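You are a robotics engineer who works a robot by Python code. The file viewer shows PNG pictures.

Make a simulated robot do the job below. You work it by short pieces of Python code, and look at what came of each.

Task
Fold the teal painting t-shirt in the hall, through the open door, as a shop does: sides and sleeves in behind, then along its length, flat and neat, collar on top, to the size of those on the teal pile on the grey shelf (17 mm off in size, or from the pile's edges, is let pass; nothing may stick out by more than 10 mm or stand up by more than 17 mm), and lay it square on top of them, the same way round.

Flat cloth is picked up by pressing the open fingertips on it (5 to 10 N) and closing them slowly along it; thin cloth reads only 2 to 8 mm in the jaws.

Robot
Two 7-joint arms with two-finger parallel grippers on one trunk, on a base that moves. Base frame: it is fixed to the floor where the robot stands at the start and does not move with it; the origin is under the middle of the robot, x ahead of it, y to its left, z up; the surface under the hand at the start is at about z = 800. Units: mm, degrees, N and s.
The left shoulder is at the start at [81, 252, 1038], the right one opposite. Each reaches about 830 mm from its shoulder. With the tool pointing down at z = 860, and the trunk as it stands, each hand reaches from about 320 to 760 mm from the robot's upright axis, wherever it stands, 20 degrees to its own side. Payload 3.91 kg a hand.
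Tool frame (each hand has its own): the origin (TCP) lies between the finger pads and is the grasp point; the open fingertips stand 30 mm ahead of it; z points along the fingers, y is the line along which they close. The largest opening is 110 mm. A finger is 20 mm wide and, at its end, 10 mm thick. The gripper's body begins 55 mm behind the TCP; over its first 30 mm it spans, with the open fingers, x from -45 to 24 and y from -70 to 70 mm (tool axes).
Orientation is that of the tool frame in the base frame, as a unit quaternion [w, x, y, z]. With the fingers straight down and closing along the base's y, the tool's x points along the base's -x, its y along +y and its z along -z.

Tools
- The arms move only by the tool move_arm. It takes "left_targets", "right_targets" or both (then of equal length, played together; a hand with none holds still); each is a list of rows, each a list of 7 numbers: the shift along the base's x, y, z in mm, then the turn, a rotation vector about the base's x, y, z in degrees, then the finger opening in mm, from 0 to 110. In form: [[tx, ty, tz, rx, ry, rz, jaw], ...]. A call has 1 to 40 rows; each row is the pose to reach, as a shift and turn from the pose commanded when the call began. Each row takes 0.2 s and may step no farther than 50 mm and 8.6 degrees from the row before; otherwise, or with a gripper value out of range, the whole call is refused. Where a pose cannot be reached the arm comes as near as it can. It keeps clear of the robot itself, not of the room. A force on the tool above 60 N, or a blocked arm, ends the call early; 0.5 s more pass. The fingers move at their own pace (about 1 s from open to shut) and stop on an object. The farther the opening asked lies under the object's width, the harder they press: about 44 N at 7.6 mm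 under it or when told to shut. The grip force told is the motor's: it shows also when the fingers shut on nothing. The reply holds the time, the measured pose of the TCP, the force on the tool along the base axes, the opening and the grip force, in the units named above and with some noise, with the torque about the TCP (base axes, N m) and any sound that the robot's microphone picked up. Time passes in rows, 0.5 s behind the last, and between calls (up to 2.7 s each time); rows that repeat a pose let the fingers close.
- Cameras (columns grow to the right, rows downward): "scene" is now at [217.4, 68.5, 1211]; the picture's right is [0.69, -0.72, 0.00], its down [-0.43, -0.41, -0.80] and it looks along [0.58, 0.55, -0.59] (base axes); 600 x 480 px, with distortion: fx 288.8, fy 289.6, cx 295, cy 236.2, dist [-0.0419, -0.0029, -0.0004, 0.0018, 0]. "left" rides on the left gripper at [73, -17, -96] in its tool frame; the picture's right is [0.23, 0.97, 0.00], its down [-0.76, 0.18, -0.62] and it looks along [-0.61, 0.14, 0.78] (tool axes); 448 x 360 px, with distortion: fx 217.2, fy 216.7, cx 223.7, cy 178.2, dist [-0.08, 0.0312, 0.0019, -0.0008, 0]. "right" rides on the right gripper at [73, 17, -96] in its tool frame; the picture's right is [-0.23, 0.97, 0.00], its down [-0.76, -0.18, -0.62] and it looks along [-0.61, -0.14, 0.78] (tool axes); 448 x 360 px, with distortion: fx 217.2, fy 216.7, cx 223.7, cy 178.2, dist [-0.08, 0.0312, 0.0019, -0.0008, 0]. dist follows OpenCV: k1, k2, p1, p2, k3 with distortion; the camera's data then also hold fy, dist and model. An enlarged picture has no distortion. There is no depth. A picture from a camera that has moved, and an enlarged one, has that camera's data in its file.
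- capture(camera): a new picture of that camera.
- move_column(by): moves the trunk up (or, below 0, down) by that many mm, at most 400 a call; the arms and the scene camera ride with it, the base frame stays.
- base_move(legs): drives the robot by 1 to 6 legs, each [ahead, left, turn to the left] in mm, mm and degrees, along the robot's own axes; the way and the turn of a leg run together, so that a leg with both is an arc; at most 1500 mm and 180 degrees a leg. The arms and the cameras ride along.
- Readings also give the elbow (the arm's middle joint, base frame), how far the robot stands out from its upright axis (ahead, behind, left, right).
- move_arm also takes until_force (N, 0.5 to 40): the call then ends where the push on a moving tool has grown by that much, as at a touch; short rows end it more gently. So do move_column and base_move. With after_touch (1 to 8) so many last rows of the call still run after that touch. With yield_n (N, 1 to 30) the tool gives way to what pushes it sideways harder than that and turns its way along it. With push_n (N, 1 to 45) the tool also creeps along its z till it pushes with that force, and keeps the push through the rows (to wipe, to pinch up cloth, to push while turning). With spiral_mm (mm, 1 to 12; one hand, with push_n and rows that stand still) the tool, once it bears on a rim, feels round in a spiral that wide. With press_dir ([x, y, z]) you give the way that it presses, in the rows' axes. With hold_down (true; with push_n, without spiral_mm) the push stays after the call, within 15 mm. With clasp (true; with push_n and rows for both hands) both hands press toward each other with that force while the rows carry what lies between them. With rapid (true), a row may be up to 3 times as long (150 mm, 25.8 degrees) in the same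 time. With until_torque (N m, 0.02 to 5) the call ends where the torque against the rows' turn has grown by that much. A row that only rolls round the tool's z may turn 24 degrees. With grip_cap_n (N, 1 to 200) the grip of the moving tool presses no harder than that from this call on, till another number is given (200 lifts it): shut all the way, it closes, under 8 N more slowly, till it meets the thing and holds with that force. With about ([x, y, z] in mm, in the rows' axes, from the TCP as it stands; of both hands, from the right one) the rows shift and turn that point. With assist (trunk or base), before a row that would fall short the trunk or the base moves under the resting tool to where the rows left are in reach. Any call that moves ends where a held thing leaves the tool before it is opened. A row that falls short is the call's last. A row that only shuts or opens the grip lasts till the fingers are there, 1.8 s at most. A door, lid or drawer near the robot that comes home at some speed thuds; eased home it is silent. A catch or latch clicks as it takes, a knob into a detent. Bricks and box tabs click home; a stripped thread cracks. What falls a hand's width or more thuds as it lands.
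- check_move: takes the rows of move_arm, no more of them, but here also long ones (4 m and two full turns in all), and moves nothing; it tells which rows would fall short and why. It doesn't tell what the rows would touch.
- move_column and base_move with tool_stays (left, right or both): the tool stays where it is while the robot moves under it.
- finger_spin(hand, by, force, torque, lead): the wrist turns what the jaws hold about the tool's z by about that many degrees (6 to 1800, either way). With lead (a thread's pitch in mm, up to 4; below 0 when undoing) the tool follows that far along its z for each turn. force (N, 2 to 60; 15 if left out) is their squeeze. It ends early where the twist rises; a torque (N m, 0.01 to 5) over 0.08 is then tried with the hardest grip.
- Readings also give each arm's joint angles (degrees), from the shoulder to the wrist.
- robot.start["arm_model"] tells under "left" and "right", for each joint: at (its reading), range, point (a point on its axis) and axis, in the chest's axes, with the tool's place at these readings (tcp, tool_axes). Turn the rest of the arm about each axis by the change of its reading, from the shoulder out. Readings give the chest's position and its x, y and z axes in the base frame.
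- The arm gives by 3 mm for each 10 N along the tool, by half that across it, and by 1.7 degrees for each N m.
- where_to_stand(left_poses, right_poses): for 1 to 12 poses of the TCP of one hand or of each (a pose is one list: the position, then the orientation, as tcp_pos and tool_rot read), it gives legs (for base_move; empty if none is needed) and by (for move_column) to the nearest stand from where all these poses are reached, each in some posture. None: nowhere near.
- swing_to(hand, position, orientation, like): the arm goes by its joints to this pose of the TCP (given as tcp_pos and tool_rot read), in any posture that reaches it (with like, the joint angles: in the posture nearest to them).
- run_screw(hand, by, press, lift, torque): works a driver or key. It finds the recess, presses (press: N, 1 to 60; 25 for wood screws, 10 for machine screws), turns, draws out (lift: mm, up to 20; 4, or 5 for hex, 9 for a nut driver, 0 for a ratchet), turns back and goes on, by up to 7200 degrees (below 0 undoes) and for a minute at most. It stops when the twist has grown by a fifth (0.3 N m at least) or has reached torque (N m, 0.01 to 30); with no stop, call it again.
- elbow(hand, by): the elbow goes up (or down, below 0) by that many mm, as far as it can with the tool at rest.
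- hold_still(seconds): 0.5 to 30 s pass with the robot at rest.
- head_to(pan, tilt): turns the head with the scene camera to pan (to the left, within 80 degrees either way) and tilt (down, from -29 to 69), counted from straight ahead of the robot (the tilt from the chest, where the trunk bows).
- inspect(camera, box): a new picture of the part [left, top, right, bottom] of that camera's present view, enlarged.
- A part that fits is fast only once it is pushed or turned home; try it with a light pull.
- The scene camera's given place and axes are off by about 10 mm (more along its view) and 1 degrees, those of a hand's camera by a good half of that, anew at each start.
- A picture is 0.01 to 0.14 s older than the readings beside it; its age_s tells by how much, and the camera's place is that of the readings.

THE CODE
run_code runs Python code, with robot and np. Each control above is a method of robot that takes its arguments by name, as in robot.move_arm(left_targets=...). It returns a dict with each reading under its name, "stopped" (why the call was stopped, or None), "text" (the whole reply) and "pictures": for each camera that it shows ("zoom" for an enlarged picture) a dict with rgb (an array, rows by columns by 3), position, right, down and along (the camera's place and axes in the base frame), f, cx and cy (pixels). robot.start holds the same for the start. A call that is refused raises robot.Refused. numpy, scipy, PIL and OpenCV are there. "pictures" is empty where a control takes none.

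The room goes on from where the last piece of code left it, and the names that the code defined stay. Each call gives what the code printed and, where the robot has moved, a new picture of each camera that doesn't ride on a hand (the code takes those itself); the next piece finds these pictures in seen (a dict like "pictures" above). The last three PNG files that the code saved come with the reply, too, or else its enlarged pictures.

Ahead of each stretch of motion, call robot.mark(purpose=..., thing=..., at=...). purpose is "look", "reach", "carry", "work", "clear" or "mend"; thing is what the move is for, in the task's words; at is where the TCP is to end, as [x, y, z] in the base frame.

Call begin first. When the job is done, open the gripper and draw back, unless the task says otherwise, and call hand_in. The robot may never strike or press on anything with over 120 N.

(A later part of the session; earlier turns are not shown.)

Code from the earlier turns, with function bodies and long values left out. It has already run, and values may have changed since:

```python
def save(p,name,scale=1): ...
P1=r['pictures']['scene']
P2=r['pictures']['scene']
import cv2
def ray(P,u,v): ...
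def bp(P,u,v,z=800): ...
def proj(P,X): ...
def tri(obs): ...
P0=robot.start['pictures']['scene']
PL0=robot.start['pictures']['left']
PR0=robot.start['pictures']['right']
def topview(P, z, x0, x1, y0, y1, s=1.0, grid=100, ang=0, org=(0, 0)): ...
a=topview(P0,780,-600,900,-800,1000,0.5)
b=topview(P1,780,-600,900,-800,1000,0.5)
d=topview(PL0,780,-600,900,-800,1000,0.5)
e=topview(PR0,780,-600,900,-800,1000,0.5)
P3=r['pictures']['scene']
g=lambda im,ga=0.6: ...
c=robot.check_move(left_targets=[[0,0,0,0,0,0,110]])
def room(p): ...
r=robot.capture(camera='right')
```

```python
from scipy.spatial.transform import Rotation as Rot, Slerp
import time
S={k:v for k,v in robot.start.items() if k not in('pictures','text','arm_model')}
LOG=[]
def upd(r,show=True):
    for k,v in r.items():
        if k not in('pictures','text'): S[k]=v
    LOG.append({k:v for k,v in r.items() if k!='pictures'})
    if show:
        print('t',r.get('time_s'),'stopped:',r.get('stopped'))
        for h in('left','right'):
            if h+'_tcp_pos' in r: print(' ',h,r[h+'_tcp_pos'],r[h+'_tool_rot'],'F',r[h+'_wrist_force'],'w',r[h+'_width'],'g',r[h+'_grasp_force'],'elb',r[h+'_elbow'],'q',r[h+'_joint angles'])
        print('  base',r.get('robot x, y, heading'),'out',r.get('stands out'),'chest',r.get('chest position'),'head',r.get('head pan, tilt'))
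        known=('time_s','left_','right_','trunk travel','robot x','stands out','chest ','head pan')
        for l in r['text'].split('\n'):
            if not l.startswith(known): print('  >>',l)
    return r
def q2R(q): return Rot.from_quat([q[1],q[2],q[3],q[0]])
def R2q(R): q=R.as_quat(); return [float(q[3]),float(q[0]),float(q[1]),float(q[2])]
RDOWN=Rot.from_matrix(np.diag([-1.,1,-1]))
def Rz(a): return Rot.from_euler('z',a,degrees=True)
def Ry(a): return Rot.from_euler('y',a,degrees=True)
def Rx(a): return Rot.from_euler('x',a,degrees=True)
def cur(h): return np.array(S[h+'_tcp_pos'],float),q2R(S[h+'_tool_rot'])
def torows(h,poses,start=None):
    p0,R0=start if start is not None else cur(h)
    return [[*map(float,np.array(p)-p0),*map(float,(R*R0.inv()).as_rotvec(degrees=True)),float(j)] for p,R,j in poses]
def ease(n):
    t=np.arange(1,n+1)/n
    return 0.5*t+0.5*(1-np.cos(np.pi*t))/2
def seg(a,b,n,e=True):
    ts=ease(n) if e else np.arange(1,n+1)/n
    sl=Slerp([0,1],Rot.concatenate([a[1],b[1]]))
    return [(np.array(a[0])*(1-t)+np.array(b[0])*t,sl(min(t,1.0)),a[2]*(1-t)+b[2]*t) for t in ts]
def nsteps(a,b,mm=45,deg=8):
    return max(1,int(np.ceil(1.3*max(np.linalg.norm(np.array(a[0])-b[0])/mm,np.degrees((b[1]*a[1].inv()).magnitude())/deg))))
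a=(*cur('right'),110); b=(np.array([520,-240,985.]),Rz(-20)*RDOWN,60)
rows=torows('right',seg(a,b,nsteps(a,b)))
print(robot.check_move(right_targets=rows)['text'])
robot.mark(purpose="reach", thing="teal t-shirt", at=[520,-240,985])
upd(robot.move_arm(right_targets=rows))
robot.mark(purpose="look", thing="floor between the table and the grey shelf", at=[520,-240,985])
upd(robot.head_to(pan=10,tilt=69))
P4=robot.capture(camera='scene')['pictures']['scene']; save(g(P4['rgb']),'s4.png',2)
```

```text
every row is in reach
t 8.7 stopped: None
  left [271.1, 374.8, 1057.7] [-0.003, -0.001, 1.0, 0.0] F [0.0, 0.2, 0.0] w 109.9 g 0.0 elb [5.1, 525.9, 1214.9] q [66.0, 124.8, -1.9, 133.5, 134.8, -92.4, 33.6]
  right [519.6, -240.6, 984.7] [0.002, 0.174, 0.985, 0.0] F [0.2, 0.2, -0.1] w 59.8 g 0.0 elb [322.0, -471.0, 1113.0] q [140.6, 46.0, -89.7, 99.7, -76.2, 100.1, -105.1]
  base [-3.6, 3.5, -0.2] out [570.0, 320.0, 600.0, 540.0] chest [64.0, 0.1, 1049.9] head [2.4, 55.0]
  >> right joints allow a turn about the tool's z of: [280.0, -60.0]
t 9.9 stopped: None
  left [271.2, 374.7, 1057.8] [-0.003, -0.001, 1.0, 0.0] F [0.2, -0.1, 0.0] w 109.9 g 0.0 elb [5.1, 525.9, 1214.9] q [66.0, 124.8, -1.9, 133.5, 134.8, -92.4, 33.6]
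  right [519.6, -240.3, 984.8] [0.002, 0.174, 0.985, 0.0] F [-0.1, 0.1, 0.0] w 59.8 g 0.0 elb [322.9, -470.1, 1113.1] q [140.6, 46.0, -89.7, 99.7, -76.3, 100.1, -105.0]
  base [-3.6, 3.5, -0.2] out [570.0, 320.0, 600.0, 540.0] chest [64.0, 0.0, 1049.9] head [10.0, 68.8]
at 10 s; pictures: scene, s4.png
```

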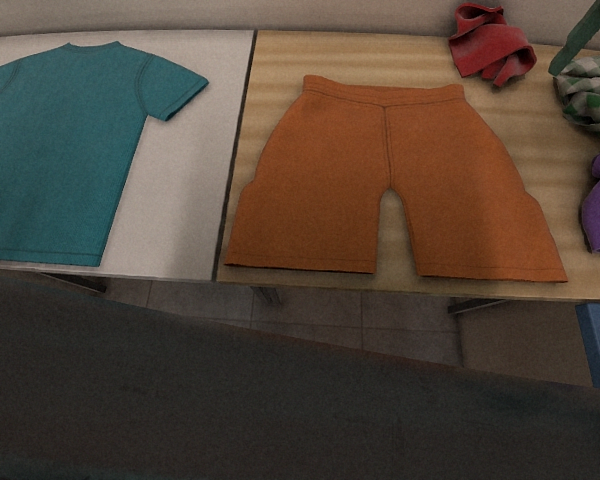

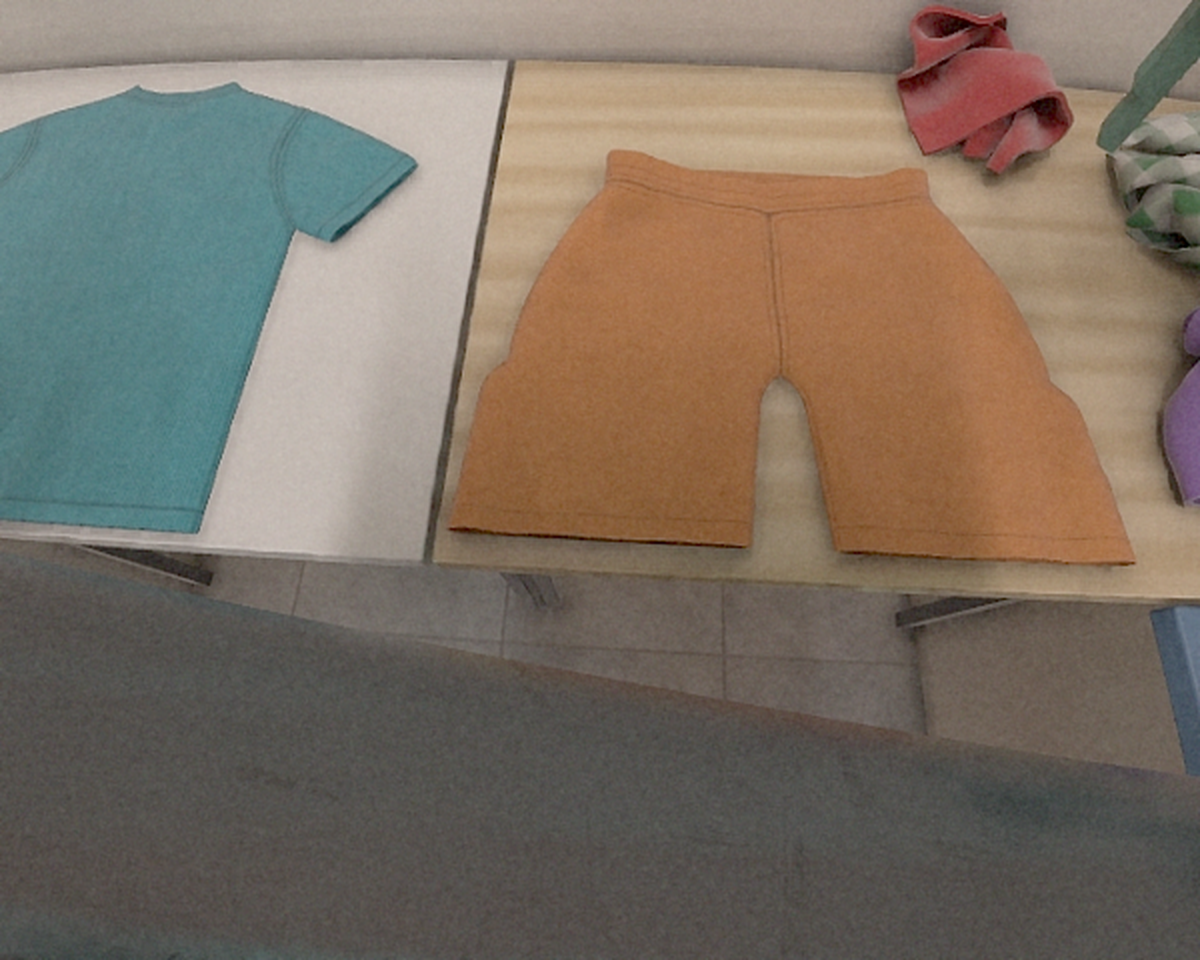

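```python
ANG=6.5
def toB(p):
    a=np.radians(ANG); p=np.array(p,float); o=p.copy(); o[0]=np.cos(a)*p[0]-np.sin(a)*p[1]; o[1]=np.sin(a)*p[0]+np.cos(a)*p[1]; return o
def room(p):
    a=np.radians(-ANG); p=np.array(p,float); o=p.copy(); o[...,0]=np.cos(a)*p[...,0]-np.sin(a)*p[...,1]; o[...,1]=np.sin(a)*p[...,0]+np.cos(a)*p[...,1]; return o
def leg_to(xr,yr,hr):
    x,y,h=S['robot x, y, heading']; t=toB([xr,yr]); d=t-[x,y]; dh=hr+ANG-h
    a=np.radians(-(h+dh/2)); k=np.sinc(np.radians(dh/2)/np.pi)
    return [float((np.cos(a)*d[0]-np.sin(a)*d[1])/k),float((np.sin(a)*d[0]+np.cos(a)*d[1])/k),float(dh)]
VIEWS={}
def cap(cam,name=None):
    P=robot.capture(camera=cam)['pictures'][cam]; P=dict(P); P['cam']=cam; P['S']=dict(S)
    if name: VIEWS[name]=P
    return P
def zoom(cam,box,name=None):
    P=dict(robot.inspect(camera=cam,box=[int(b) for b in box])['pictures']['zoom']); P['cam']=cam; P['S']=dict(S)
    if name: VIEWS[name]=P
    return P
lg=leg_to(60,170,30); print(lg)
robot.mark(purpose="reach", thing="teal t-shirt", at=list(map(float,toB([630,222,985]))))
upd(robot.base_move(legs=[lg]))
print(room(S['robot x, y, heading'][:2]))
robot.mark(purpose="look", thing="teal pile on the grey shelf", at=S['left_tcp_pos'])
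upd(robot.head_to(pan=80,tilt=30))
P5=cap('scene','s5'); save(P5,'s5.png',2)
PL5=cap('left','l5'); save(PL5,'l5.png',2)
```

```text
[97.07414698250724, 152.52884107993353, 36.7]
t 12.3 stopped: None
  left [30.7, 635.6, 1057.5] [-0.002, -0.321, 0.947, -0.001] F [-0.3, 0.0, 0.2] w 109.9 g 0.1 elb [-273.1, 594.0, 1215.3] q [66.0, 124.8, -1.9, 133.5, 134.8, -92.4, 33.6]
  right [601.1, 296.7, 985.3] [0.001, -0.15, 0.989, 0.0] F [0.1, 0.3, 0.3] w 59.8 g 0.1 elb [583.0, -5.8, 1113.0] q [140.6, 45.9, -89.6, 99.5, -76.1, 100.3, -105.1]
  base [43.7, 173.1, 37.2] out [570.0, 320.0, 610.0, 540.0] chest [92.9, 212.1, 1050.0] head [10.0, 68.9]
[ 63. 167.]
t 14.1 stopped: None
  left [30.6, 635.4, 1057.7] [-0.002, -0.321, 0.947, -0.001] F [-0.3, -0.1, 0.0] w 109.9 g 0.1 elb [-273.1, 594.0, 1215.3] q [66.0, 124.8, -1.9, 133.5, 134.8, -92.4, 33.6]
  right [601.1, 296.7, 985.3] [0.001, -0.15, 0.989, 0.0] F [0.0, 0.0, -0.2] w 59.8 g 0.0 elb [583.1, -5.0, 1112.9] q [140.6, 45.9, -89.6, 99.5, -76.1, 100.3, -105.1]
  base [43.7, 173.3, 37.3] out [570.0, 320.0, 600.0, 540.0] chest [92.9, 212.0, 1050.0] head [80.1, 30.0]
at 14 s; pictures: scene, s5.png, l5.png
```

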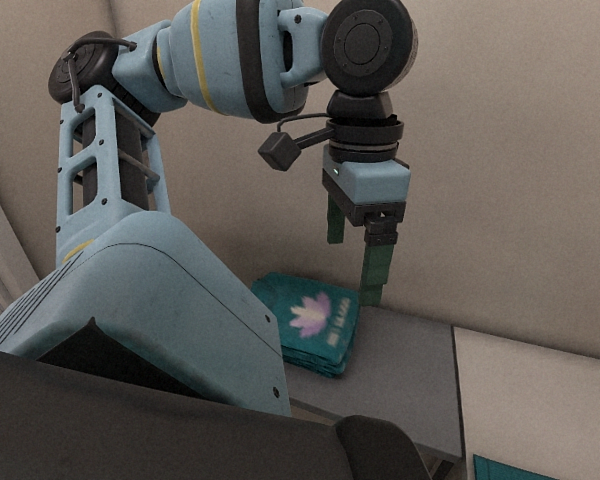

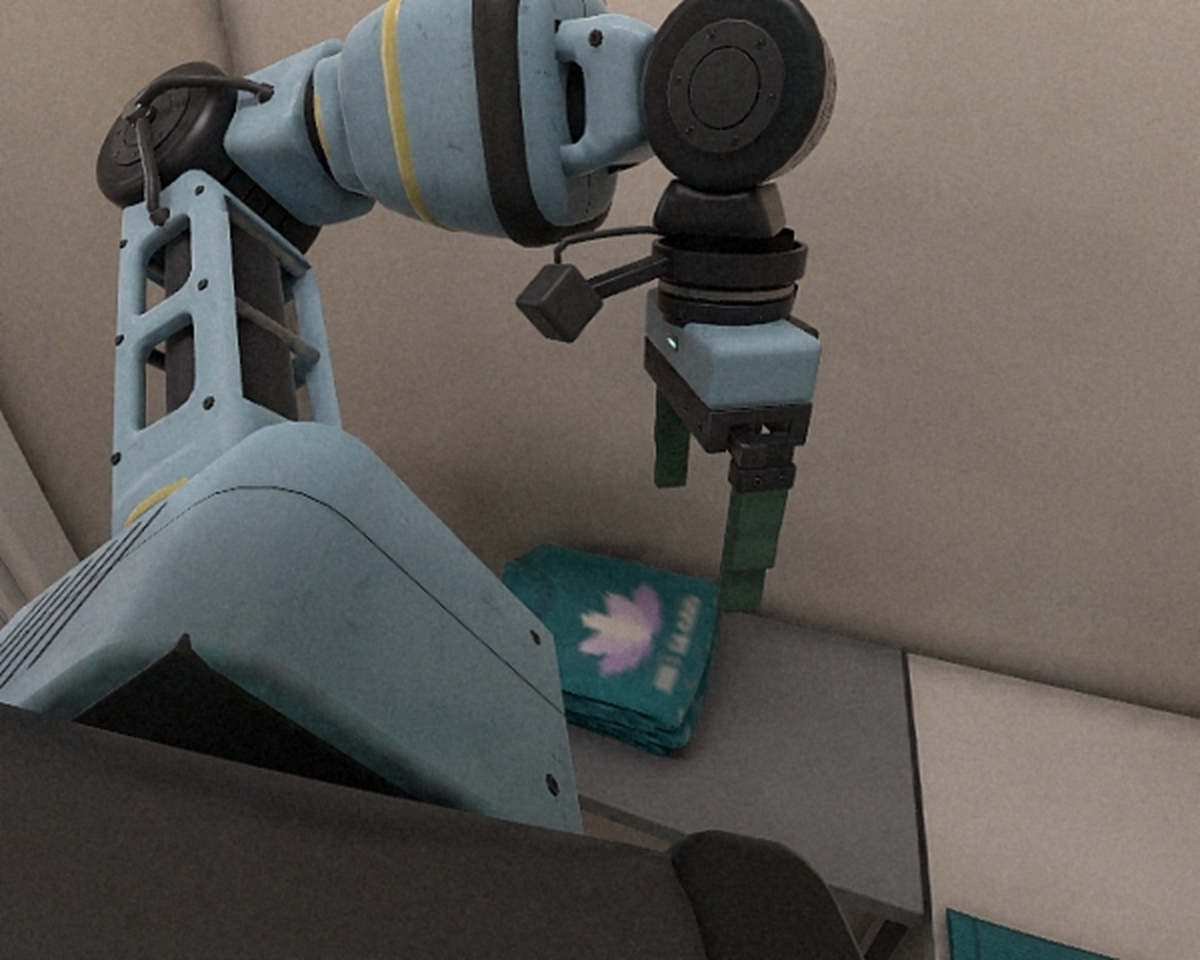

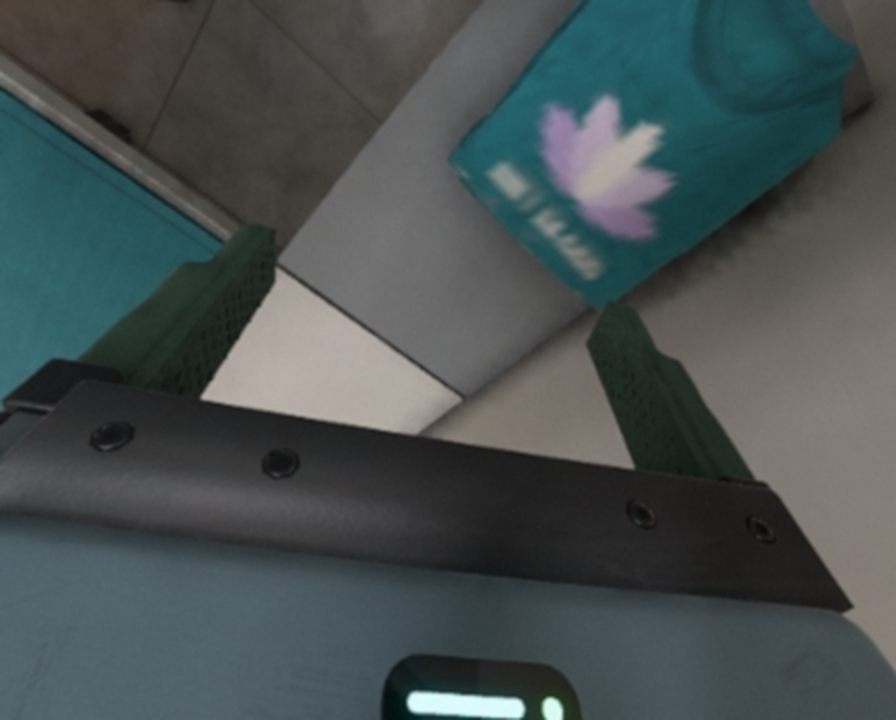

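```python
Z=zoom('scene',[0,150,120,330]); save(g(Z['rgb']),'z1.png'); print(Z['rgb'].shape,{a:b for a,b in Z.items() if a not in('rgb','S')})
Z2=zoom('scene',[235,255,385,395],'pile_s5'); save(Z2,'z2.png')
Z3=zoom('left',[210,0,448,170],'pile_l5'); save(Z3,'z3.png')
for u,v in[(0,203),(38,280),(0,250),(15,305),(113,10)]:
    o,w=ray(P5,u,v); o=room(o); w=room(w); print(o,np.degrees(np.arctan2(w[1],w[0])), o+w*(-420-o[0])/w[0], o+w*(817-o[1])/w[1])
print(tri([(P5,905/2,651/2),(PL5,466/2,398/2)]), tri([(P5,922/2,912/2),(PL5,279/2,264/2)]))
X,e=tri([(P5,680/2,728/2),(PL5,451/2,160/2)]);print(X,room(X),e)
X,e=tri([(P5,720/2,583/2),(PL5,597/2,307/2)]);print(X,room(X),e)
X,e=tri([(P5,541/2,545/2),(PL5,838/2,137/2)]);print(X,room(X),e)
```

```text
(479, 600, 3) {'position': array([ 110. ,  353. , 1223.2]), 'right': array([0.9, 0.5, 0. ]), 'down': array([ 0.2, -0.4, -0.9]), 'along': array([-0.4,  0.8, -0.5]), 'f': 721.1, 'cx': 862.4, 'cy': 228.6, 'age_s': 0.043, 'cam': 'scene'}
[ 149.3  338.3 1223.2] 160.39601512551556 [-420.   541.  1056.3] [-1194.9   817.    829.1]
[ 149.3  338.3 1223.2] 160.66613670256166 [-420.   538.   908.3] [-1215.2   817.    468.4]
[ 149.3  338.3 1223.2] 163.1113018273662 [-420.   511.1  987.7] [-1427.5   817.    570.9]
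[ 149.3  338.3 1223.2] 165.07373782489054 [-420.   490.   889.4] [-1646.6   817.    170.2]
[ 149.3  338.3 1223.2] 138.42932469054438 [-420.   843.2 1336.3] [-390.5  817.  1330.4]
(array([210.5, 893.9, 750.2]), [1.327024371512831, 1.327024371513116]) (array([231.8, 620.5, 764.5]), [0.27556484708000467, 0.275564847079756])
[ 35.1 645.3 817.6] [108.  637.1 817.6] [3.999321952043352, 3.9993219520434273]
[ 12.6 832.  814.6] [106.7 825.3 814.6] [4.697416838730064, 4.697416838730136]
[-202.   816.5  804.6] [-108.3  834.2  804.6] [5.605207366844943, 5.6052073668448665]
at 14 s; pictures: z1.png, z2.png, z3.png
```

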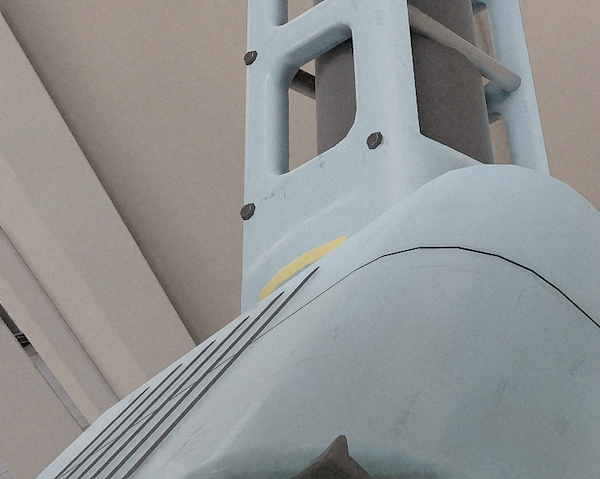

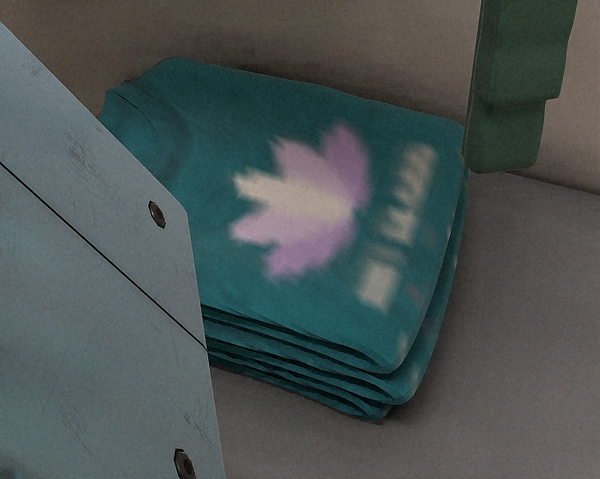

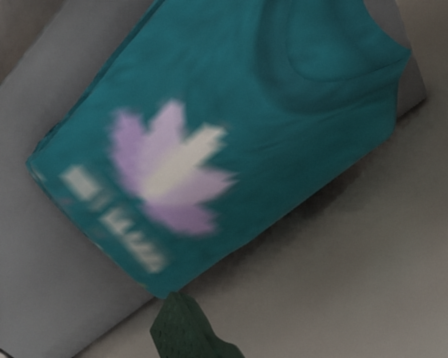

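```python
AM=robot.start['arm_model']
def fk_chest(h,q):
    m=AM[h]; R=np.eye(3); t=np.zeros(3); pts=[]; axs=[]
    for i in range(7):
        p=np.array(m['point'][i]); a=np.array(m['axis'][i]); a=a/np.linalg.norm(a)
        pts.append(R@p+t); axs.append(R@a)
        Ri=Rot.from_rotvec(a*np.radians(q[i]-m['at'][i])).as_matrix()
        t=R@(p-Ri@p)+t; R=R@Ri
    return R@np.array(m['tcp'])+t, R@np.array(m['tool_axes']).T, np.array(pts), np.array(axs)
def chest_of(S_=None):
    S_=S_ or S
    return np.array(S_['chest position']),np.array(S_['chest axes']).T
def fk(h,q,ch=None):
    c,C=ch if ch is not None else chest_of()
    p,R,pts,axs=fk_chest(h,q); return C@p+c, C@R, pts@C.T+c, axs@C.T
for h in('left','right'):
    p,R,pts,axs=fk(h,S[h+'_joint angles']); print(p,S[h+'_tcp_pos'],pts[3],S[h+'_elbow'],np.degrees((Rot.from_matrix(R)*cur(h)[1].inv()).magnitude()))
def ik(h,q0,pos,Rt,ch=None,iters=60,center=0.0):
    q=np.array(q0,float); lo,hi=np.array(AM[h]['range']).T; Rm=Rt.as_matrix()
    for it in range(iters):
        p,R,pts,axs=fk(h,q,ch)
        e=np.r_[(pos-p)/300,Rot.from_matrix(Rm@R.T).as_rotvec()]
        if np.linalg.norm(e)<1e-3 and it>0: break
        J=np.vstack([np.cross(axs,p-pts).T/300,axs.T])
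        free=np.ones(7,bool)
        for _ in range(3):
            Jf=J*free; dq=Jf.T@np.linalg.solve(Jf@Jf.T+1e-3*np.eye(6),e)
            bad=((q<=lo+1.01)&(dq<0))|((q>=hi-1.01)&(dq>0))
            if not bad.any(): break
            free&=~bad
        dq=np.degrees(dq); m=np.abs(dq).max(); dq*=min(1,8/max(m,1e-9))
        q=np.clip(q+dq,lo+1,hi-1)
    p,R,pts,axs=fk(h,q,ch)
    return q,np.linalg.norm(pos-p),np.degrees(Rot.from_matrix(Rm@R.T).magnitude()),pts
# test on the move that was made
ch0=(np.array(robot.start['chest position']),np.array(robot.start['chest axes']).T)
q=robot.start['right_joint angles']
a=(np.array(robot.start['right_tcp_pos']),RDOWN,110); b=(np.array([520,-240,985.]),Rz(-20)*RDOWN,60)
for p,R,j in seg(a,b,10): q,ep,er,pts=ik('right',q,p,R,ch0)
print(q,ep,er,pts[3])
```

```text
[  31.   635.4 1058. ] [30.6, 635.4, 1057.7] [-272.8  594.6 1214.7] [-273.1, 594.0, 1215.3] 0.12695440324324078
[601.1 296.5 985.4] [601.1, 296.7, 985.3] [ 583.4   -5.5 1113.1] [583.1, -5.0, 1112.9] 0.12678082838505164
[ 141.2   45.7  -90.3   99.3  -75.8  100.  -105.2] 0.0013040098164615913 0.00010987221535252589 [ 322.7 -469.5 1114.2]
at 14 s; pictures: none, as the robot has not moved
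```

```python
CH_LOCAL=(np.array([67.6,-3.5,1050.]),np.array(robot.start['chest axes']).T)
x,y,h_=S['robot x, y, heading']; print(Rz(-h_).apply(np.array(S['chest position'])-[x,y,0]))
CH_LOCAL=(np.array([62.6,0,1050.]),np.array(robot.start['chest axes']).T)
def chest_at(xr,yr,hr):  # in room frame
    R=Rz(hr).as_matrix(); return R@CH_LOCAL[0]+[xr,yr,0], R@CH_LOCAL[1]
WX,WYL,WYR,WXB=795,835,-640,-420
def wallclear(pts):
    P_=pts[[1,3,4,5]]; r=np.array([95,72,72,62])
    return min((WX-P_[:,0]-r).min(),(WYL-P_[:,1]-r).min(),(P_[:,1]-WYR-r).min(),(P_[:,0]-WXB-r).min())
def simpath(h,q,poses,ch):
    out=[]
    for p,R,j in poses:
        q,ep,er,pts=ik(h,q,p,R,ch,iters=25); out.append((q,ep,er,pts))
    return out
def tipPose(tip,R,j=0): # TCP pose for a fingertip position
    return (np.array(tip,float)-R.apply([0,0,30]),R,j)
def foldposes(x,y0,y1,pitch,roll,n=5):
    out=[]; c=(y0+y1)/2; r_=(y1-y0)/2
    for t in np.linspace(0,1,n):
        R=Rx(-np.sign(r_)*roll*t)*Ry(-pitch)*RDOWN
        out.append(tipPose([x,c-r_*np.cos(np.pi*t),780+abs(r_)*0.85*np.sin(np.pi*t)],R))
    return out
print(foldposes(640,190,490,25,30)[-1][1].apply([0,0,1]))
def evalstand(st,h,poses):
    ch=chest_at(*st); q=S[h+'_joint angles']
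    p,R,_,_=fk(h,q,ch); a=(p,Rot.from_matrix(R),0)
    o=simpath(h,q,seg(a,poses[0],4)+poses[1:],ch)[3:]
    loc=min(Rz(-st[2]).apply(k[3][5]-[st[0],st[1],0])[0] for k in o)
    return max(k[1] for k in o),min(wallclear(k[3]) for k in o),loc
t0=time.time()
for name,hem,slv in(('rightfold',(310,268,408),(625,190,485)),('leftfold',(310,590,460),(625,670,375))):
  for hs,hh in(('right','left'),('left','right')):
    res=[]
    for x0 in(-60,0,60):
      for y0 in(150,230,310,390,460):
        for th in((0,15,30) if hs=='right' else (0,-15,-30)):
            st=(x0,y0,th)
            # cheap reach test
            ps=foldposes(*slv,35,25); ch=chest_at(*st); sh=ch[1]@np.array(AM[hs]['point'][1])+ch[0]
            if max(np.linalg.norm(p-R.apply([0,0,190])-sh) for p,R,j in ps)>640: continue
            e1=evalstand(st,hs,ps); e2=evalstand(st,hh,foldposes(*hem,-10,25))
            if e1[0]<3 and e2[0]<3: res.append((st,round(e1[1]),round(e2[1]),round(e2[2])))
    print(name,'sleeve by',hs,res)
print(time.time()-t0)
```

```text
[  62.6    1.  1050. ]
[ 0.4 -0.5 -0.8]
rightfold sleeve by right []
rightfold sleeve by left []
leftfold sleeve by right []
leftfold sleeve by left []
6.255620956420898
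at 14 s; pictures: none, as the robot has not moved
```

```python
for name,hem,slv in(('rightfold',(310,268,408),(625,190,485)),('leftfold',(310,590,460),(625,670,375))):
  for hs,hh,sts in(('right','left',[(60,170,30),(60,250,30),(60,310,15),(0,310,15),(60,390,30),(60,390,15),(100,330,30),(100,330,45),(100,250,45),(60,420,0)]),('left','right',[(0,390,0),(0,390,-15),(0,330,-15),(0,460,-15),(0,400,-30),(60,400,-30),(-60,400,-15)])):
    for st in sts:
        ps=foldposes(*slv,35,10); ch=chest_at(*st); sh=ch[1]@np.array(AM[hs]['point'][1])+ch[0]
        d=max(np.linalg.norm(p-R.apply([0,0,190])-sh) for p,R,j in ps)
        e1=evalstand(st,hs,ps); e2=evalstand(st,hh,foldposes(*hem,-15,10))
        print(name,hs,st,round(d),np.array(e1),np.array(e2))
def W(p,R): return [*map(float,toB(p)),*R2q(Rz(ANG)*R)]
L=[W(p,R) for p,R,j in foldposes(310,268,408,-10,10,3)]; Rr=[W(p,R) for p,R,j in foldposes(625,190,485,30,10,3)]
w=robot.where_to_stand(left_poses=L,right_poses=Rr); print(w)
w=robot.where_to_stand(left_poses=Rr,right_poses=L); print(w)
```

```text
rightfold right (60, 170, 30) 585 [  0.2 140.5 390. ] [140.5  49.1 346.7]
rightfold right (60, 250, 30) 514 [  0.  140.2 350. ] [181.3 -30.8 316.1]
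rightfold right (60, 310, 15) 528 [  0.  185.1 392.8] [182.5 -42.6 335.3]
rightfold right (0, 310, 15) 564 [  0.  224.9 450.8] [195.3 -42.4 371.2]
rightfold right (60, 390, 30) 399 [ 11.5 134.9 283. ] [ 303.1 -170.9  311.6]
rightfold right (60, 390, 15) 466 [  0.  180.8 372.1] [ 227.8 -122.4  310.1]
rightfold right (100, 330, 30) 426 [ 33.7  99.6 312.7] [ 245.4 -110.8  300.9]
rightfold right (100, 330, 45) 359 [ 69.1  58.6 229.9] [ 294.6 -122.1  300.8]
rightfold right (100, 250, 45) 430 [ 58.4  62.8 304.1] [236.4 -42.2 301.1]
rightfold right (60, 420, 0) 507 [  0.  223.1 438.8] [212.  -70.4 318.9]
rightfold left (0, 390, 0) 622 [319.8 -40.4 458.4] [  0.  304.7 366.9]
rightfold left (0, 390, -15) 559 [186.3 -42.2 449.1] [  0.2 328.2 340.2]
rightfold left (0, 330, -15) 515 [130.7 -29.9 433.5] [  0.3 328.5 324.8]
rightfold left (0, 460, -15) 614 [259.4 -49.3 467.2] [  0.2 328.2 358.4]
rightfold left (0, 400, -30) 500 [ 55.4 -48.3 373.8] [ 19.1 267.6 308.6]
rightfold left (60, 400, -30) 466 [ 61.5 -55.2 321.8] [  8.  327.6 249.3]
rightfold left (-60, 400, -15) 606 [197.3 -25.4 509.6] [  0.2 276.3 400.8]
leftfold right (60, 170, 30) 725 [ 72.7 144.7 466.9] [ 36.9  49.2 393.8]
leftfold right (60, 250, 30) 651 [ 15.  122.6 426.9] [ 85.4 -30.9 368.8]
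leftfold right (60, 310, 15) 659 [ 48.3 157.  432.6] [ 55.3 -42.4 334.9]
leftfold right (0, 310, 15) 688 [ 57.7 172.1 490.6] [ 67.3 -42.4 386. ]
leftfold right (60, 390, 30) 525 [  0.  103.1 356.9] [ 182.5 -171.   340.5]
leftfold right (60, 390, 15) 589 [  0.1 103.1 411.9] [ 124.3 -123.   338.3]
leftfold right (100, 330, 30) 563 [  0.2 102.9 352.2] [ 118.9 -110.8  310.3]
leftfold right (100, 330, 45) 497 [ 27.9  65.7 324.3] [ 171.5 -122.2  304.8]
leftfold right (100, 250, 45) 572 [  0.3  55.8 348.2] [125.  -42.2 332.4]
leftfold right (60, 420, 0) 622 [ 48.3 153.5 438.7] [ 75.7 -76.8 314.2]
leftfold left (0, 390, 0) 521 [182.8 -57.1 492.6] [  0.1 183.1 366.9]
leftfold left (0, 390, -15) 455 [  32.2 -109.   409.3] [ 62.8 269.3 319.3]
leftfold left (0, 330, -15) 422 [  0.1 -99.6 393.7] [106.5 329.1 314.8]
leftfold left (0, 460, -15) 499 [  82.  -112.7  427.4] [ 13.7 199.4 328.1]
leftfold left (0, 400, -30) 393 [   0.  -114.8  296.9] [139.  267.6 306. ]
leftfold left (60, 400, -30) 348 [  10.4 -124.7  244.9] [114.  327.6 238.3]
leftfold left (-60, 400, -15) 508 [ 47.2 -73.2 469.8] [ 65.8 270.7 382.1]
{'stopped': None, 'text': 'legs: [[0.0, 0.0, 15.0]]\nby: 0.0', 'legs': [[0.0, 0.0, 15.0]], 'by': 0.0, 'pictures': {}}
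{'stopped': None, 'text': 'legs: [[75.0, 75.0, 0.0], [0.0, 0.0, -30.0]]\nby: 100.0', 'legs': [[75.0, 75.0, 0.0], [0.0, 0.0, -30.0]], 'by': 100.0, 'pictures': {}}
at 14 s; pictures: scene
```

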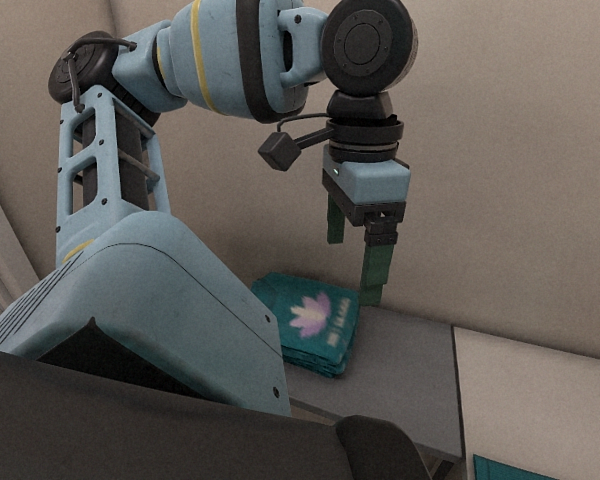

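```python
np.set_printoptions(precision=3)
for h in('left','right'):
    p,R,pts,axs=fk_chest(h,np.zeros(7)); print(h,p,'\n',R,'\n',pts,'\n',axs)
np.set_printoptions(precision=1)
```

```text
left [  20.068  251.958 -830.135] 
 [[-1. -0.  0.]
 [-0.  1. -0.]
 [-0. -0. -1.]] 
 [[  20.     182.       0.   ]
 [  20.     252.       0.   ]
 [  19.983  252.026  -99.853]
 [  49.973  252.009 -332.835]
 [  19.942  252.043 -431.19 ]
 [  19.987  252.06  -640.064]
 [  20.006  252.031 -695.147]] 
 [[ 0. -1.  0.]
 [ 1.  0.  0.]
 [-0. -0.  1.]
 [ 0. -1. -0.]
 [-0. -0.  1.]
 [ 0. -1.  0.]
 [-0.  0.  1.]]
right [  19.955 -252.029 -829.922] 
 [[-1. -0. -0.]
 [-0.  1. -0.]
 [ 0. -0. -1.]] 
 [[  20.    -182.       0.   ]
 [  20.    -252.       0.   ]
 [  19.994 -251.996  -99.855]
 [  49.985 -252.013 -332.797]
 [  19.977 -252.011 -431.038]
 [  19.971 -252.086 -639.962]
 [  19.992 -252.084 -694.934]] 
 [[ 0. -1.  0.]
 [-1.  0.  0.]
 [-0. -0. -1.]
 [ 0. -1.  0.]
 [-0. -0. -1.]
 [ 0. -1.  0.]
 [-0. -0. -1.]]
at 14 s; pictures: none, as the robot has not moved
```

```python
D3=np.diag([-1.,1,-1])
def allik(h,pos,Rt,ch,nps=72,margin=2):
    s=1 if h=='left' else -1; c,C=ch
    p=C.T@(np.array(pos)-c); Rm=C.T@Rt.as_matrix(); sh=np.array([20,252.*s,0]); Wv=p-190*Rm[:,2]-sh; d=np.linalg.norm(Wv)
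    u=np.array([30,0,-332.8]); f=np.array([-30,0,-307.2])
    qs=np.linspace(11,144,400); ds=np.linalg.norm(u+Rot.from_euler('y',-qs[:,None],degrees=True).apply(f),axis=1)
    if d>ds[0] or d<ds[-1]: return None
    q4=np.interp(d,ds[::-1],qs[::-1]); R4=Ry(-q4); w0=u+R4.apply(f)
    n=Wv/d; a0=w0/np.linalg.norm(w0); ax=np.cross(a0,n); R0=Rot.from_rotvec(ax/np.linalg.norm(ax)*np.arccos(np.clip(a0@n,-1,1)))
    Ru=Rot.from_rotvec(np.linspace(0,2*np.pi,nps,endpoint=False)[:,None]*n)*R0
    e=Ru.as_euler('YXZ',degrees=True); e=np.stack([-e[:,0],s*e[:,1],s*e[:,2]],1)
    wr=lambda a:(a+180)%360-180
    e2=np.stack([wr(e[:,0]+180),wr(180-e[:,1]),wr(e[:,2]+180)],1)
    Rw=(Ru*R4).inv()*Rot.from_matrix(Rm@D3); w=Rw.as_euler('ZYZ',degrees=True); w=np.stack([s*w[:,0],-w[:,1],s*w[:,2]],1)
    w2=np.stack([wr(w[:,0]+180),-w[:,1],wr(w[:,2]+180)],1)
    el=(Ru.apply(u)+sh)@C.T+c; lo,hi=np.array(AM[h]['range']).T; out=[]
    for E in(e,e2):
        for Wr in(w,w2):
            Q=np.c_[E,np.full(nps,q4),Wr]; m=np.minimum(Q-lo,hi-Q).min(1)
            out.append(np.c_[Q,el,m][m>margin])
    out=np.vstack(out)
    return out if len(out) else None
def segd(a,b,p):
    ab=b-a; t=np.clip(((p-a)*ab).sum(-1)/(ab*ab).sum(-1),0,1); return np.linalg.norm(a+t[...,None]*ab-p,axis=-1)
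def bodyclear(el,wr_,ch):
    c,C=ch; P_=np.stack([el+(wr_-el)*t for t in(0,.25,.5,.75,1)],1); L=(P_-c)@C
    dbox=np.linalg.norm(np.maximum(np.abs(L-[0,0,-120])-[110,170,200],0),axis=-1)-62
    dhead=np.linalg.norm(L-[-10,0,215],axis=-1)-125-62
    return np.minimum(dbox,dhead).min(1)
def options(h,pose,ch):
    o=allik(h,pose[0],pose[1],ch)
    if o is None: return None
    el=o[:,7:10]; wr_=pose[0]-pose[1].apply([0,0,190])
    wc=np.min([WX-el[:,0],WYL-el[:,1],el[:,1]-WYR,el[:,0]-WXB],0)-72
    return np.c_[o,wc,bodyclear(el,wr_,ch)]
o=allik('left',*cur('left'),chest_of()); print(o[np.argmin(np.abs(o[:,:7]-S['left_joint angles']).sum(1))])
def score(h,poses,ch):
    worst=1e9
    for ps in poses:
        o=options(h,ps,ch)
        if o is None: return -999
        worst=min(worst,np.min([o[:,10]*4,o[:,11],o[:,12]+20],0).max())
    return worst
t0=time.time()
for name,hem,slv in(('rightfold',(310,268,408),(625,190,485)),('leftfold',(310,590,460),(625,670,375))):
  for hs,hh in(('right','left'),('left','right')):
    res=[]
    for x0 in(-80,-20,40,100):
      for y0 in(80,150,220,290,360,430):
        for th in((0,15,30,45,60) if hs=='right' else (15,0,-15,-30)):
            st=(x0,y0,th); ch=chest_at(*st)
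            a_=score(hs,foldposes(*slv,30,20,3),ch)
            if a_<0: continue
            b_=score(hh,foldposes(*hem,0,20,3),ch)
            if b_>0: res.append((round(min(a_,b_)),st,round(a_),round(b_)))
    print(name,'sleeve by',hs,sorted(res)[::-1][:14])
print(time.time()-t0)
```

```text
[  66.1  123.8   -1.5  133.5  134.5  -93.2   34.4 -272.9  598.3 1210.6   10.5]
rightfold sleeve by right [(57, (-20, 220, 30), 71, 57), (41, (-20, 150, 45), 75, 41), (38, (40, 220, 30), 55, 38), (37, (100, 80, 45), 37, 58), (35, (-20, 430, 0), 44, 35), (34, (40, 150, 45), 34, 52), (21, (40, 80, 60), 21, 44), (21, (-20, 360, 15), 87, 21), (19, (40, 430, 0), 61, 19), (18, (-20, 290, 15), 18, 55), (18, (-80, 360, 15), 65, 18), (16, (40, 360, 15), 72, 16), (16, (-80, 150, 45), 79, 16), (14, (40, 290, 15), 40, 14)]
rightfold sleeve by left [(44, (-20, 430, -15), 44, 44), (20, (40, 430, -15), 51, 20), (19, (40, 220, 15), 42, 19), (16, (-80, 290, 0), 23, 16), (13, (-20, 290, 0), 61, 13), (13, (-20, 220, 15), 13, 33)]
leftfold sleeve by right [(55, (40, 220, 45), 60, 55), (49, (40, 150, 60), 49, 64), (28, (-80, 360, 30), 64, 28), (27, (100, 220, 45), 27, 46), (27, (40, 290, 45), 27, 40), (27, (-20, 290, 45), 70, 27), (23, (-20, 360, 30), 94, 23), (19, (100, 150, 60), 19, 86), (14, (40, 360, 30), 50, 14), (14, (40, 220, 60), 14, 31), (13, (40, 290, 30), 26, 13), (9, (100, 290, 30), 36, 9)]
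leftfold sleeve by left [(36, (-20, 430, 0), 44, 36), (24, (40, 430, 0), 27, 24), (22, (40, 360, 15), 27, 22)]
0.9271645545959473
at 14 s; pictures: none, as the robot has not moved
```

```python
def show(h,ps,ch,step=3):
    o=options(h,ps,ch)
    print('pose',ps[0],ps[1].apply([0,0,1]))
    if o is None: print('  none'); return
    ok=o[(o[:,11]>10)&(o[:,12]>-5)]
    for k in ok[::step]: print('   q',np.round(k[:7]),'el',np.round(k[7:10]),'m',np.round(k[10:]))
st=(10,215,36); ch=chest_at(*st)
for ps in foldposes(310,268,408,0,25,3)+foldposes(310,590,460,0,25,3): show('left',ps,ch)
print('RIGHT')
for ps in foldposes(625,190,485,25,25,3)+foldposes(625,670,375,35,25,3): show('right',ps,ch,5)
```

```text
el [ 132.  721. 1102.] m [ 28.  42. 145.]
   q [ 148.   13. -127.  116.  126.  -35.   37.] el [ 144.  689. 1159.] m [ 20.  74. 139.]
   q [ 157.    5. -137.  116.  151.  -26.   17.] el [ 155.  642. 1206.] m [ 10. 121. 116.]
   q [  79.   13.  -53.  116. -106.  107. -131.] el [ 94. 654. 820.] m [  8. 109. 162.]
   q [  90.   20.  -65.  116.  -99.   94. -128.] el [ 98. 697. 871.] m [ 21.  66. 162.]
   q [ 103.   24.  -78.  116.  -91.   81. -127.] el [105. 726. 930.] m [ 28.  37. 160.]
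   q [ 116.   24.  -93.  116.  -84.   68. -127.] el [114. 739. 995.] m [ 28.  24. 155.]
   q [ 129.   22. -107.  116.  -75.   55. -130.] el [ 124.  734. 1061.] m [ 28.  29. 149.]
   q [ 141.   18. -119.  116.  -64.   42. -136.] el [ 136.  712. 1122.] m [ 28.  51. 143.]
   q [ 151.   11. -131.  116.  -47.   31. -148.] el [ 148.  675. 1176.] m [ 16.  88. 136.]
pose [310. 590. 810.] [ 0.  0. -1.]
   q [  94.   30.  -61.  113.   70. -111.   36.] el [ 59. 739. 901.] m [  4.  24. 187.]
   q [ 148.   27. -126.  113.  102.  -60.   40.] el [  84.  739. 1148.] m [ 21.  24. 171.]
   q [ 157.   19. -139.  113.  113.  -48.   35.] el [ 101.  701. 1198.] m [  8.  62. 164.]
   q [  98.   32.  -66.  113. -107.  107. -142.] el [ 58. 749. 920.] m [  8.  14. 187.]
   q [ 151.   24. -131.  113.  -74.   56. -142.] el [  89.  728. 1166.] m [ 16.  35. 169.]
   q [ 160.   16. -143.  113.  -63.   44. -148.] el [ 108.  686. 1212.] m [  4.  77. 162.]
pose [310.  518.5 864.5] [ 0.   0.2 -1. ]
   q [ 117.   21.  -82.  117.   81. -109.   59.] el [ 132.  726. 1008.] m [  6.  37. 105.]
   q [131.  21. -95. 117.  88. -96.  60.] el [ 130.  727. 1075.] m [ 19.  36. 105.]
   q [ 143.   19. -108.  117.   95.  -82.   59.] el [ 129.  711. 1140.] m [ 27.  52. 105.]
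   q [ 155.   14. -120.  117.  103.  -69.   57.] el [ 128.  678. 1199.] m [15. 85. 94.]
   q [ 165.    7. -130.  117.  112.  -57.   53.] el [ 129.  631. 1247.] m [  5. 132.  75.]
   q [ 126.   21.  -91.  117.  -94.  100. -120.] el [ 131.  729. 1053.] m [ 15.  34. 105.]
   q [ 139.   20. -104.  117.  -87.   87. -120.] el [ 130.  718. 1119.] m [ 27.  45. 105.]
   q [ 151.   16. -116.  117.  -80.   74. -122.] el [ 129.  691. 1180.] m [19. 72. 99.]
   q [ 162.    9. -127.  117.  -71.   61. -125.] el [ 128.  648. 1232.] m [  8. 115.  84.]
pose [310.  447.3 807.2] [ 0.   0.4 -0.9]
   q [ 116.    4.  -95.  114.   74. -112.   73.] el [198. 654. 993.] m [  3. 109.  92.]
   q [ 128.    2. -104.  114.   82. -100.   76.] el [ 206.  647. 1057.] m [ 15. 116.  92.]
   q [ 139.   -2. -113.  114.   90.  -87.   77.] el [ 209.  624. 1118.] m [ 21. 139.  92.]
   q [ 150.   -7. -121.  114.   98.  -74.   76.] el [ 208.  586. 1172.] m [ 16. 177.  63.]
   q [ 160.  -14. -128.  114.  106.  -61.   73.] el [ 202.  536. 1214.] m [  9. 227.  22.]
   q [ 120.    3.  -98.  114. -103.  108. -106.] el [ 201.  654. 1014.] m [  7. 109.  92.]
   q [ 132.    1. -107.  114.  -95.   95. -104.] el [ 208.  641. 1078.] m [ 20. 122.  92.]
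   q [ 143.   -4. -116.  114.  -88.   82. -104.] el [ 209.  613. 1137.] m [ 19. 150.  83.]
   q [ 154.  -10. -123.  114.  -80.   70. -105.] el [ 206.  571. 1187.] m [ 13. 192.  53.]
   q [ 164.  -17. -130.  114.  -71.   57. -109.] el [ 199.  518. 1225.] m [  6. 245.   7.]
RIGHT
pose [612.3 190.  807.2] [ 0.4  0.  -0.9]
   q [  63.  -21.   30.  127.  -38. -111.  -15.] el [306. 247. 777.] m [  2. 417. 143.]
   q [117.  72. -95. 127.  57. -84.  94.] el [ 508. -115. 1022.] m [ 17. 215. 210.]
   q [  67.   62.  -34.  127.   46. -102.   80.] el [ 482. -106.  908.] m [ 13. 241. 210.]
   q [ 158.   63. -143.  127. -118.   68.  -76.] el [ 514.  -88. 1113.] m [  4. 209. 209.]
   q [ 104.   72.  -79.  127. -125.   88.  -89.] el [ 504. -117.  999.] m [ 17. 219. 210.]
   q [  62.   58.  -28.  127. -136.  105. -103.] el [475. -99. 887.] m [ 10. 248. 210.]
   q [ -7. 136.  12. 127.  66. -47. 115.] el [ 502.  -18. 1206.] m [ 11. 221. 199.]
   q [-22. 117.  37. 127.  62. -68. 104.] el [ 514.  -88. 1113.] m [ 17. 209. 209.]
   q [  -5.  145.    6.  127. -114.   39.  -59.] el [ 491.   19. 1233.] m [  2. 232. 194.]
   q [ -13.  124.   25.  127. -116.   60.  -72.] el [ 512.  -64. 1153.] m [ 17. 211. 205.]
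   q [ -49.  109.   70.  127. -121.   80.  -83.] el [ 511. -111. 1046.] m [ 17. 212. 210.]
pose [612.3 343.4 931.9] [ 0.4 -0.2 -0.9]
   q [ 167.   23. -140.  102.  102.  -72.   94.] el [ 485.  109. 1238.] m [  3. 238. 184.]
   q [ 151.   35. -115.  102.   86.  -92.   95.] el [ 534.   78. 1158.] m [ 19. 189. 213.]
   q [ 128.   38.  -85.  102.   70. -112.   91.] el [ 555.   75. 1062.] m [  3. 168. 214.]
   q [ 154.   33. -121.  102.  -91.   88.  -85.] el [ 526.   82. 1176.] m [ 16. 197. 211.]
   q [ 133.   38.  -91.  102. -106.  108.  -88.] el [ 553.   73. 1081.] m [  7. 170. 214.]
   q [ -47.  142.   89.  102.   74. -108.   92.] el [ 553.   73. 1081.] m [  5. 170. 214.]
   q [ -47.  142.   89.  102. -106.  108.  -88.] el [ 553.   73. 1081.] m [  5. 170. 214.]
pose [612.3 496.5 804.6] [ 0.4 -0.4 -0.8]
   q [ 136.   -8. -141.   51.  108.  -81.   81.] el [ 446.  301. 1087.] m [  6. 277. 144.]
   q [ 128.   -1. -119.   51.   85.  -92.   82.] el [ 471.  281. 1051.] m [ 22. 252. 156.]
   q [ 118.    2.  -96.   51.   63. -103.   79.] el [ 479.  268. 1006.] m [ 12. 244. 165.]
   q [ 108.    1.  -73.   51.   38. -112.   71.] el [470. 267. 958.] m [  3. 253. 172.]
   q [ 135.   -7. -137.   51.  -77.   83.  -99.] el [ 452.  296. 1081.] m [ 10. 271. 148.]
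   q [ 126.   -0. -115.   51.  -99.   95.  -98.] el [ 474.  277. 1043.] m [ 20. 249. 158.]
   q [ 116.    2.  -92.   51. -122.  105. -102.] el [479. 267. 996.] m [ 10. 244. 167.]
   q [ 106.    0.  -69.   51. -147.  113. -111.] el [466. 268. 950.] m [  2. 257. 172.]
pose [607.8 670.  804.6] [ 0.6  0.  -0.8]
  none
pose [607.8 517.2 929.4] [ 0.6  0.2 -0.8]
   q [ 163.    2. -144.   86.   99.  -48.  114.] el [ 439.  221. 1233.] m [  3. 284. 117.]
   q [ 151.   13. -123.   86.   81.  -66.  114.] el [ 496.  190. 1178.] m [ 19. 227. 172.]
   q [ 136.   20. -100.   86.   65.  -82.  109.] el [ 528.  177. 1101.] m [ 33. 195. 198.]
   q [118.  19. -75.  86.  47. -97.  99.] el [ 531.  183. 1017.] m [ 18. 192. 200.]
   q [ 103.   11.  -52.   86.   26. -107.   85.] el [504. 209. 941.] m [  8. 219. 197.]
   q [  92.   -1.  -32.   86.    2. -112.   67.] el [451. 248. 887.] m [  3. 272. 187.]
   q [  86.  -16.  -14.   86.  -22. -109.   48.] el [383. 295. 866.] m [  6. 340. 168.]
   q [ 157.    9. -132.   86.  -92.   59.  -65.] el [ 475.  201. 1203.] m [ 13. 248. 153.]
   q [ 142.   18. -109.   86. -109.   76.  -68.] el [ 518.  180. 1134.] m [ 28. 205. 194.]
   q [ 125.   20.  -85.   86. -126.   92.  -76.] el [ 534.  178. 1050.] m [ 23. 189. 200.]
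   q [ 109.   15.  -61.   86. -145.  104.  -89.] el [518. 197. 969.] m [ 11. 205. 198.]
   q [  85.  -19.  -10.   86.  153.  107. -135.] el [369. 304. 867.] m [  4. 354. 162.]
pose [607.8 364.6 802.3] [ 0.6  0.3 -0.7]
   q [ 53.  -5.  -3. 119.  -9. -96.  42.] el [316. 162. 736.] m [ 18. 407. 137.]
   q [ 148.   37. -140.  119.   39.  -54.  149.] el [ 543.   60. 1134.] m [  7. 180. 189.]
   q [ 125.   49. -109.  119.   37.  -68.  130.] el [ 553.    9. 1035.] m [ 25. 170. 198.]
   q [ 93.  49. -71. 119.  31. -81. 111.] el [530.  -8. 926.] m [ 25. 193. 203.]
   q [ 70.  37. -40. 119.  21. -90.  91.] el [478.  13. 829.] m [ 25. 245. 204.]
   q [ 58.  19. -20. 119.   8. -96.  69.] el [407.  67. 761.] m [ 19. 316. 196.]
   q [ 53.  -1.  -5. 119.  -6. -96.  47.] el [331. 145. 735.] m [ 19. 392. 146.]
   q [ 136.   46. -123.  119. -141.   63.  -43.] el [ 553.   26. 1077.] m [ 23. 170. 195.]
   q [ 106.   51.  -86.  119. -146.   76.  -62.] el [543.  -6. 969.] m [ 18. 180. 201.]
   q [  77.   43.  -51.  119. -155.   87.  -81.] el [502.   0. 865.] m [  9. 221. 204.]
   q [-35. 140.  45. 119.  39. -57. 145.] el [ 547.   47. 1116.] m [  7. 176. 192.]
   q [-61. 130.  78. 119.  37. -71. 126.] el [ 551.    3. 1013.] m [  5. 172. 199.]
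   q [ -49.  132.   64.  119. -142.   65.  -47.] el [ 553.   17. 1056.] m [ 15. 170. 196.]
at 14 s; pictures: none, as the robot has not moved
```

```python
robot.mark(purpose="look", thing="teal t-shirt", at=S['right_tcp_pos'])
upd(robot.head_to(pan=8,tilt=52))
P6=cap('scene','s6'); save(P6,'s6.png',2)
PR6=cap('right','r6'); save(PR6,'r6.png',2)
save(topview(P6,775,250,830,90,860,1.4,50,ANG),'t6.png')
```

```text
t 16.0 stopped: None
  left [30.6, 635.4, 1057.7] [-0.002, -0.321, 0.947, -0.001] F [-0.3, 0.0, 0.0] w 109.9 g 0.0 elb [-273.1, 594.0, 1215.3] q [66.0, 124.8, -1.9, 133.5, 134.8, -92.4, 33.6]
  right [601.1, 296.7, 985.3] [0.001, -0.15, 0.989, 0.0] F [0.0, -0.1, -0.1] w 59.8 g 0.1 elb [583.1, -5.0, 1112.9] q [140.6, 45.9, -89.6, 99.5, -76.1, 100.3, -105.1]
  base [43.7, 173.3, 37.3] out [570.0, 320.0, 600.0, 540.0] chest [92.9, 212.0, 1050.0] head [8.0, 52.1]
at 16 s; pictures: scene, s6.png, r6.png, t6.png
```

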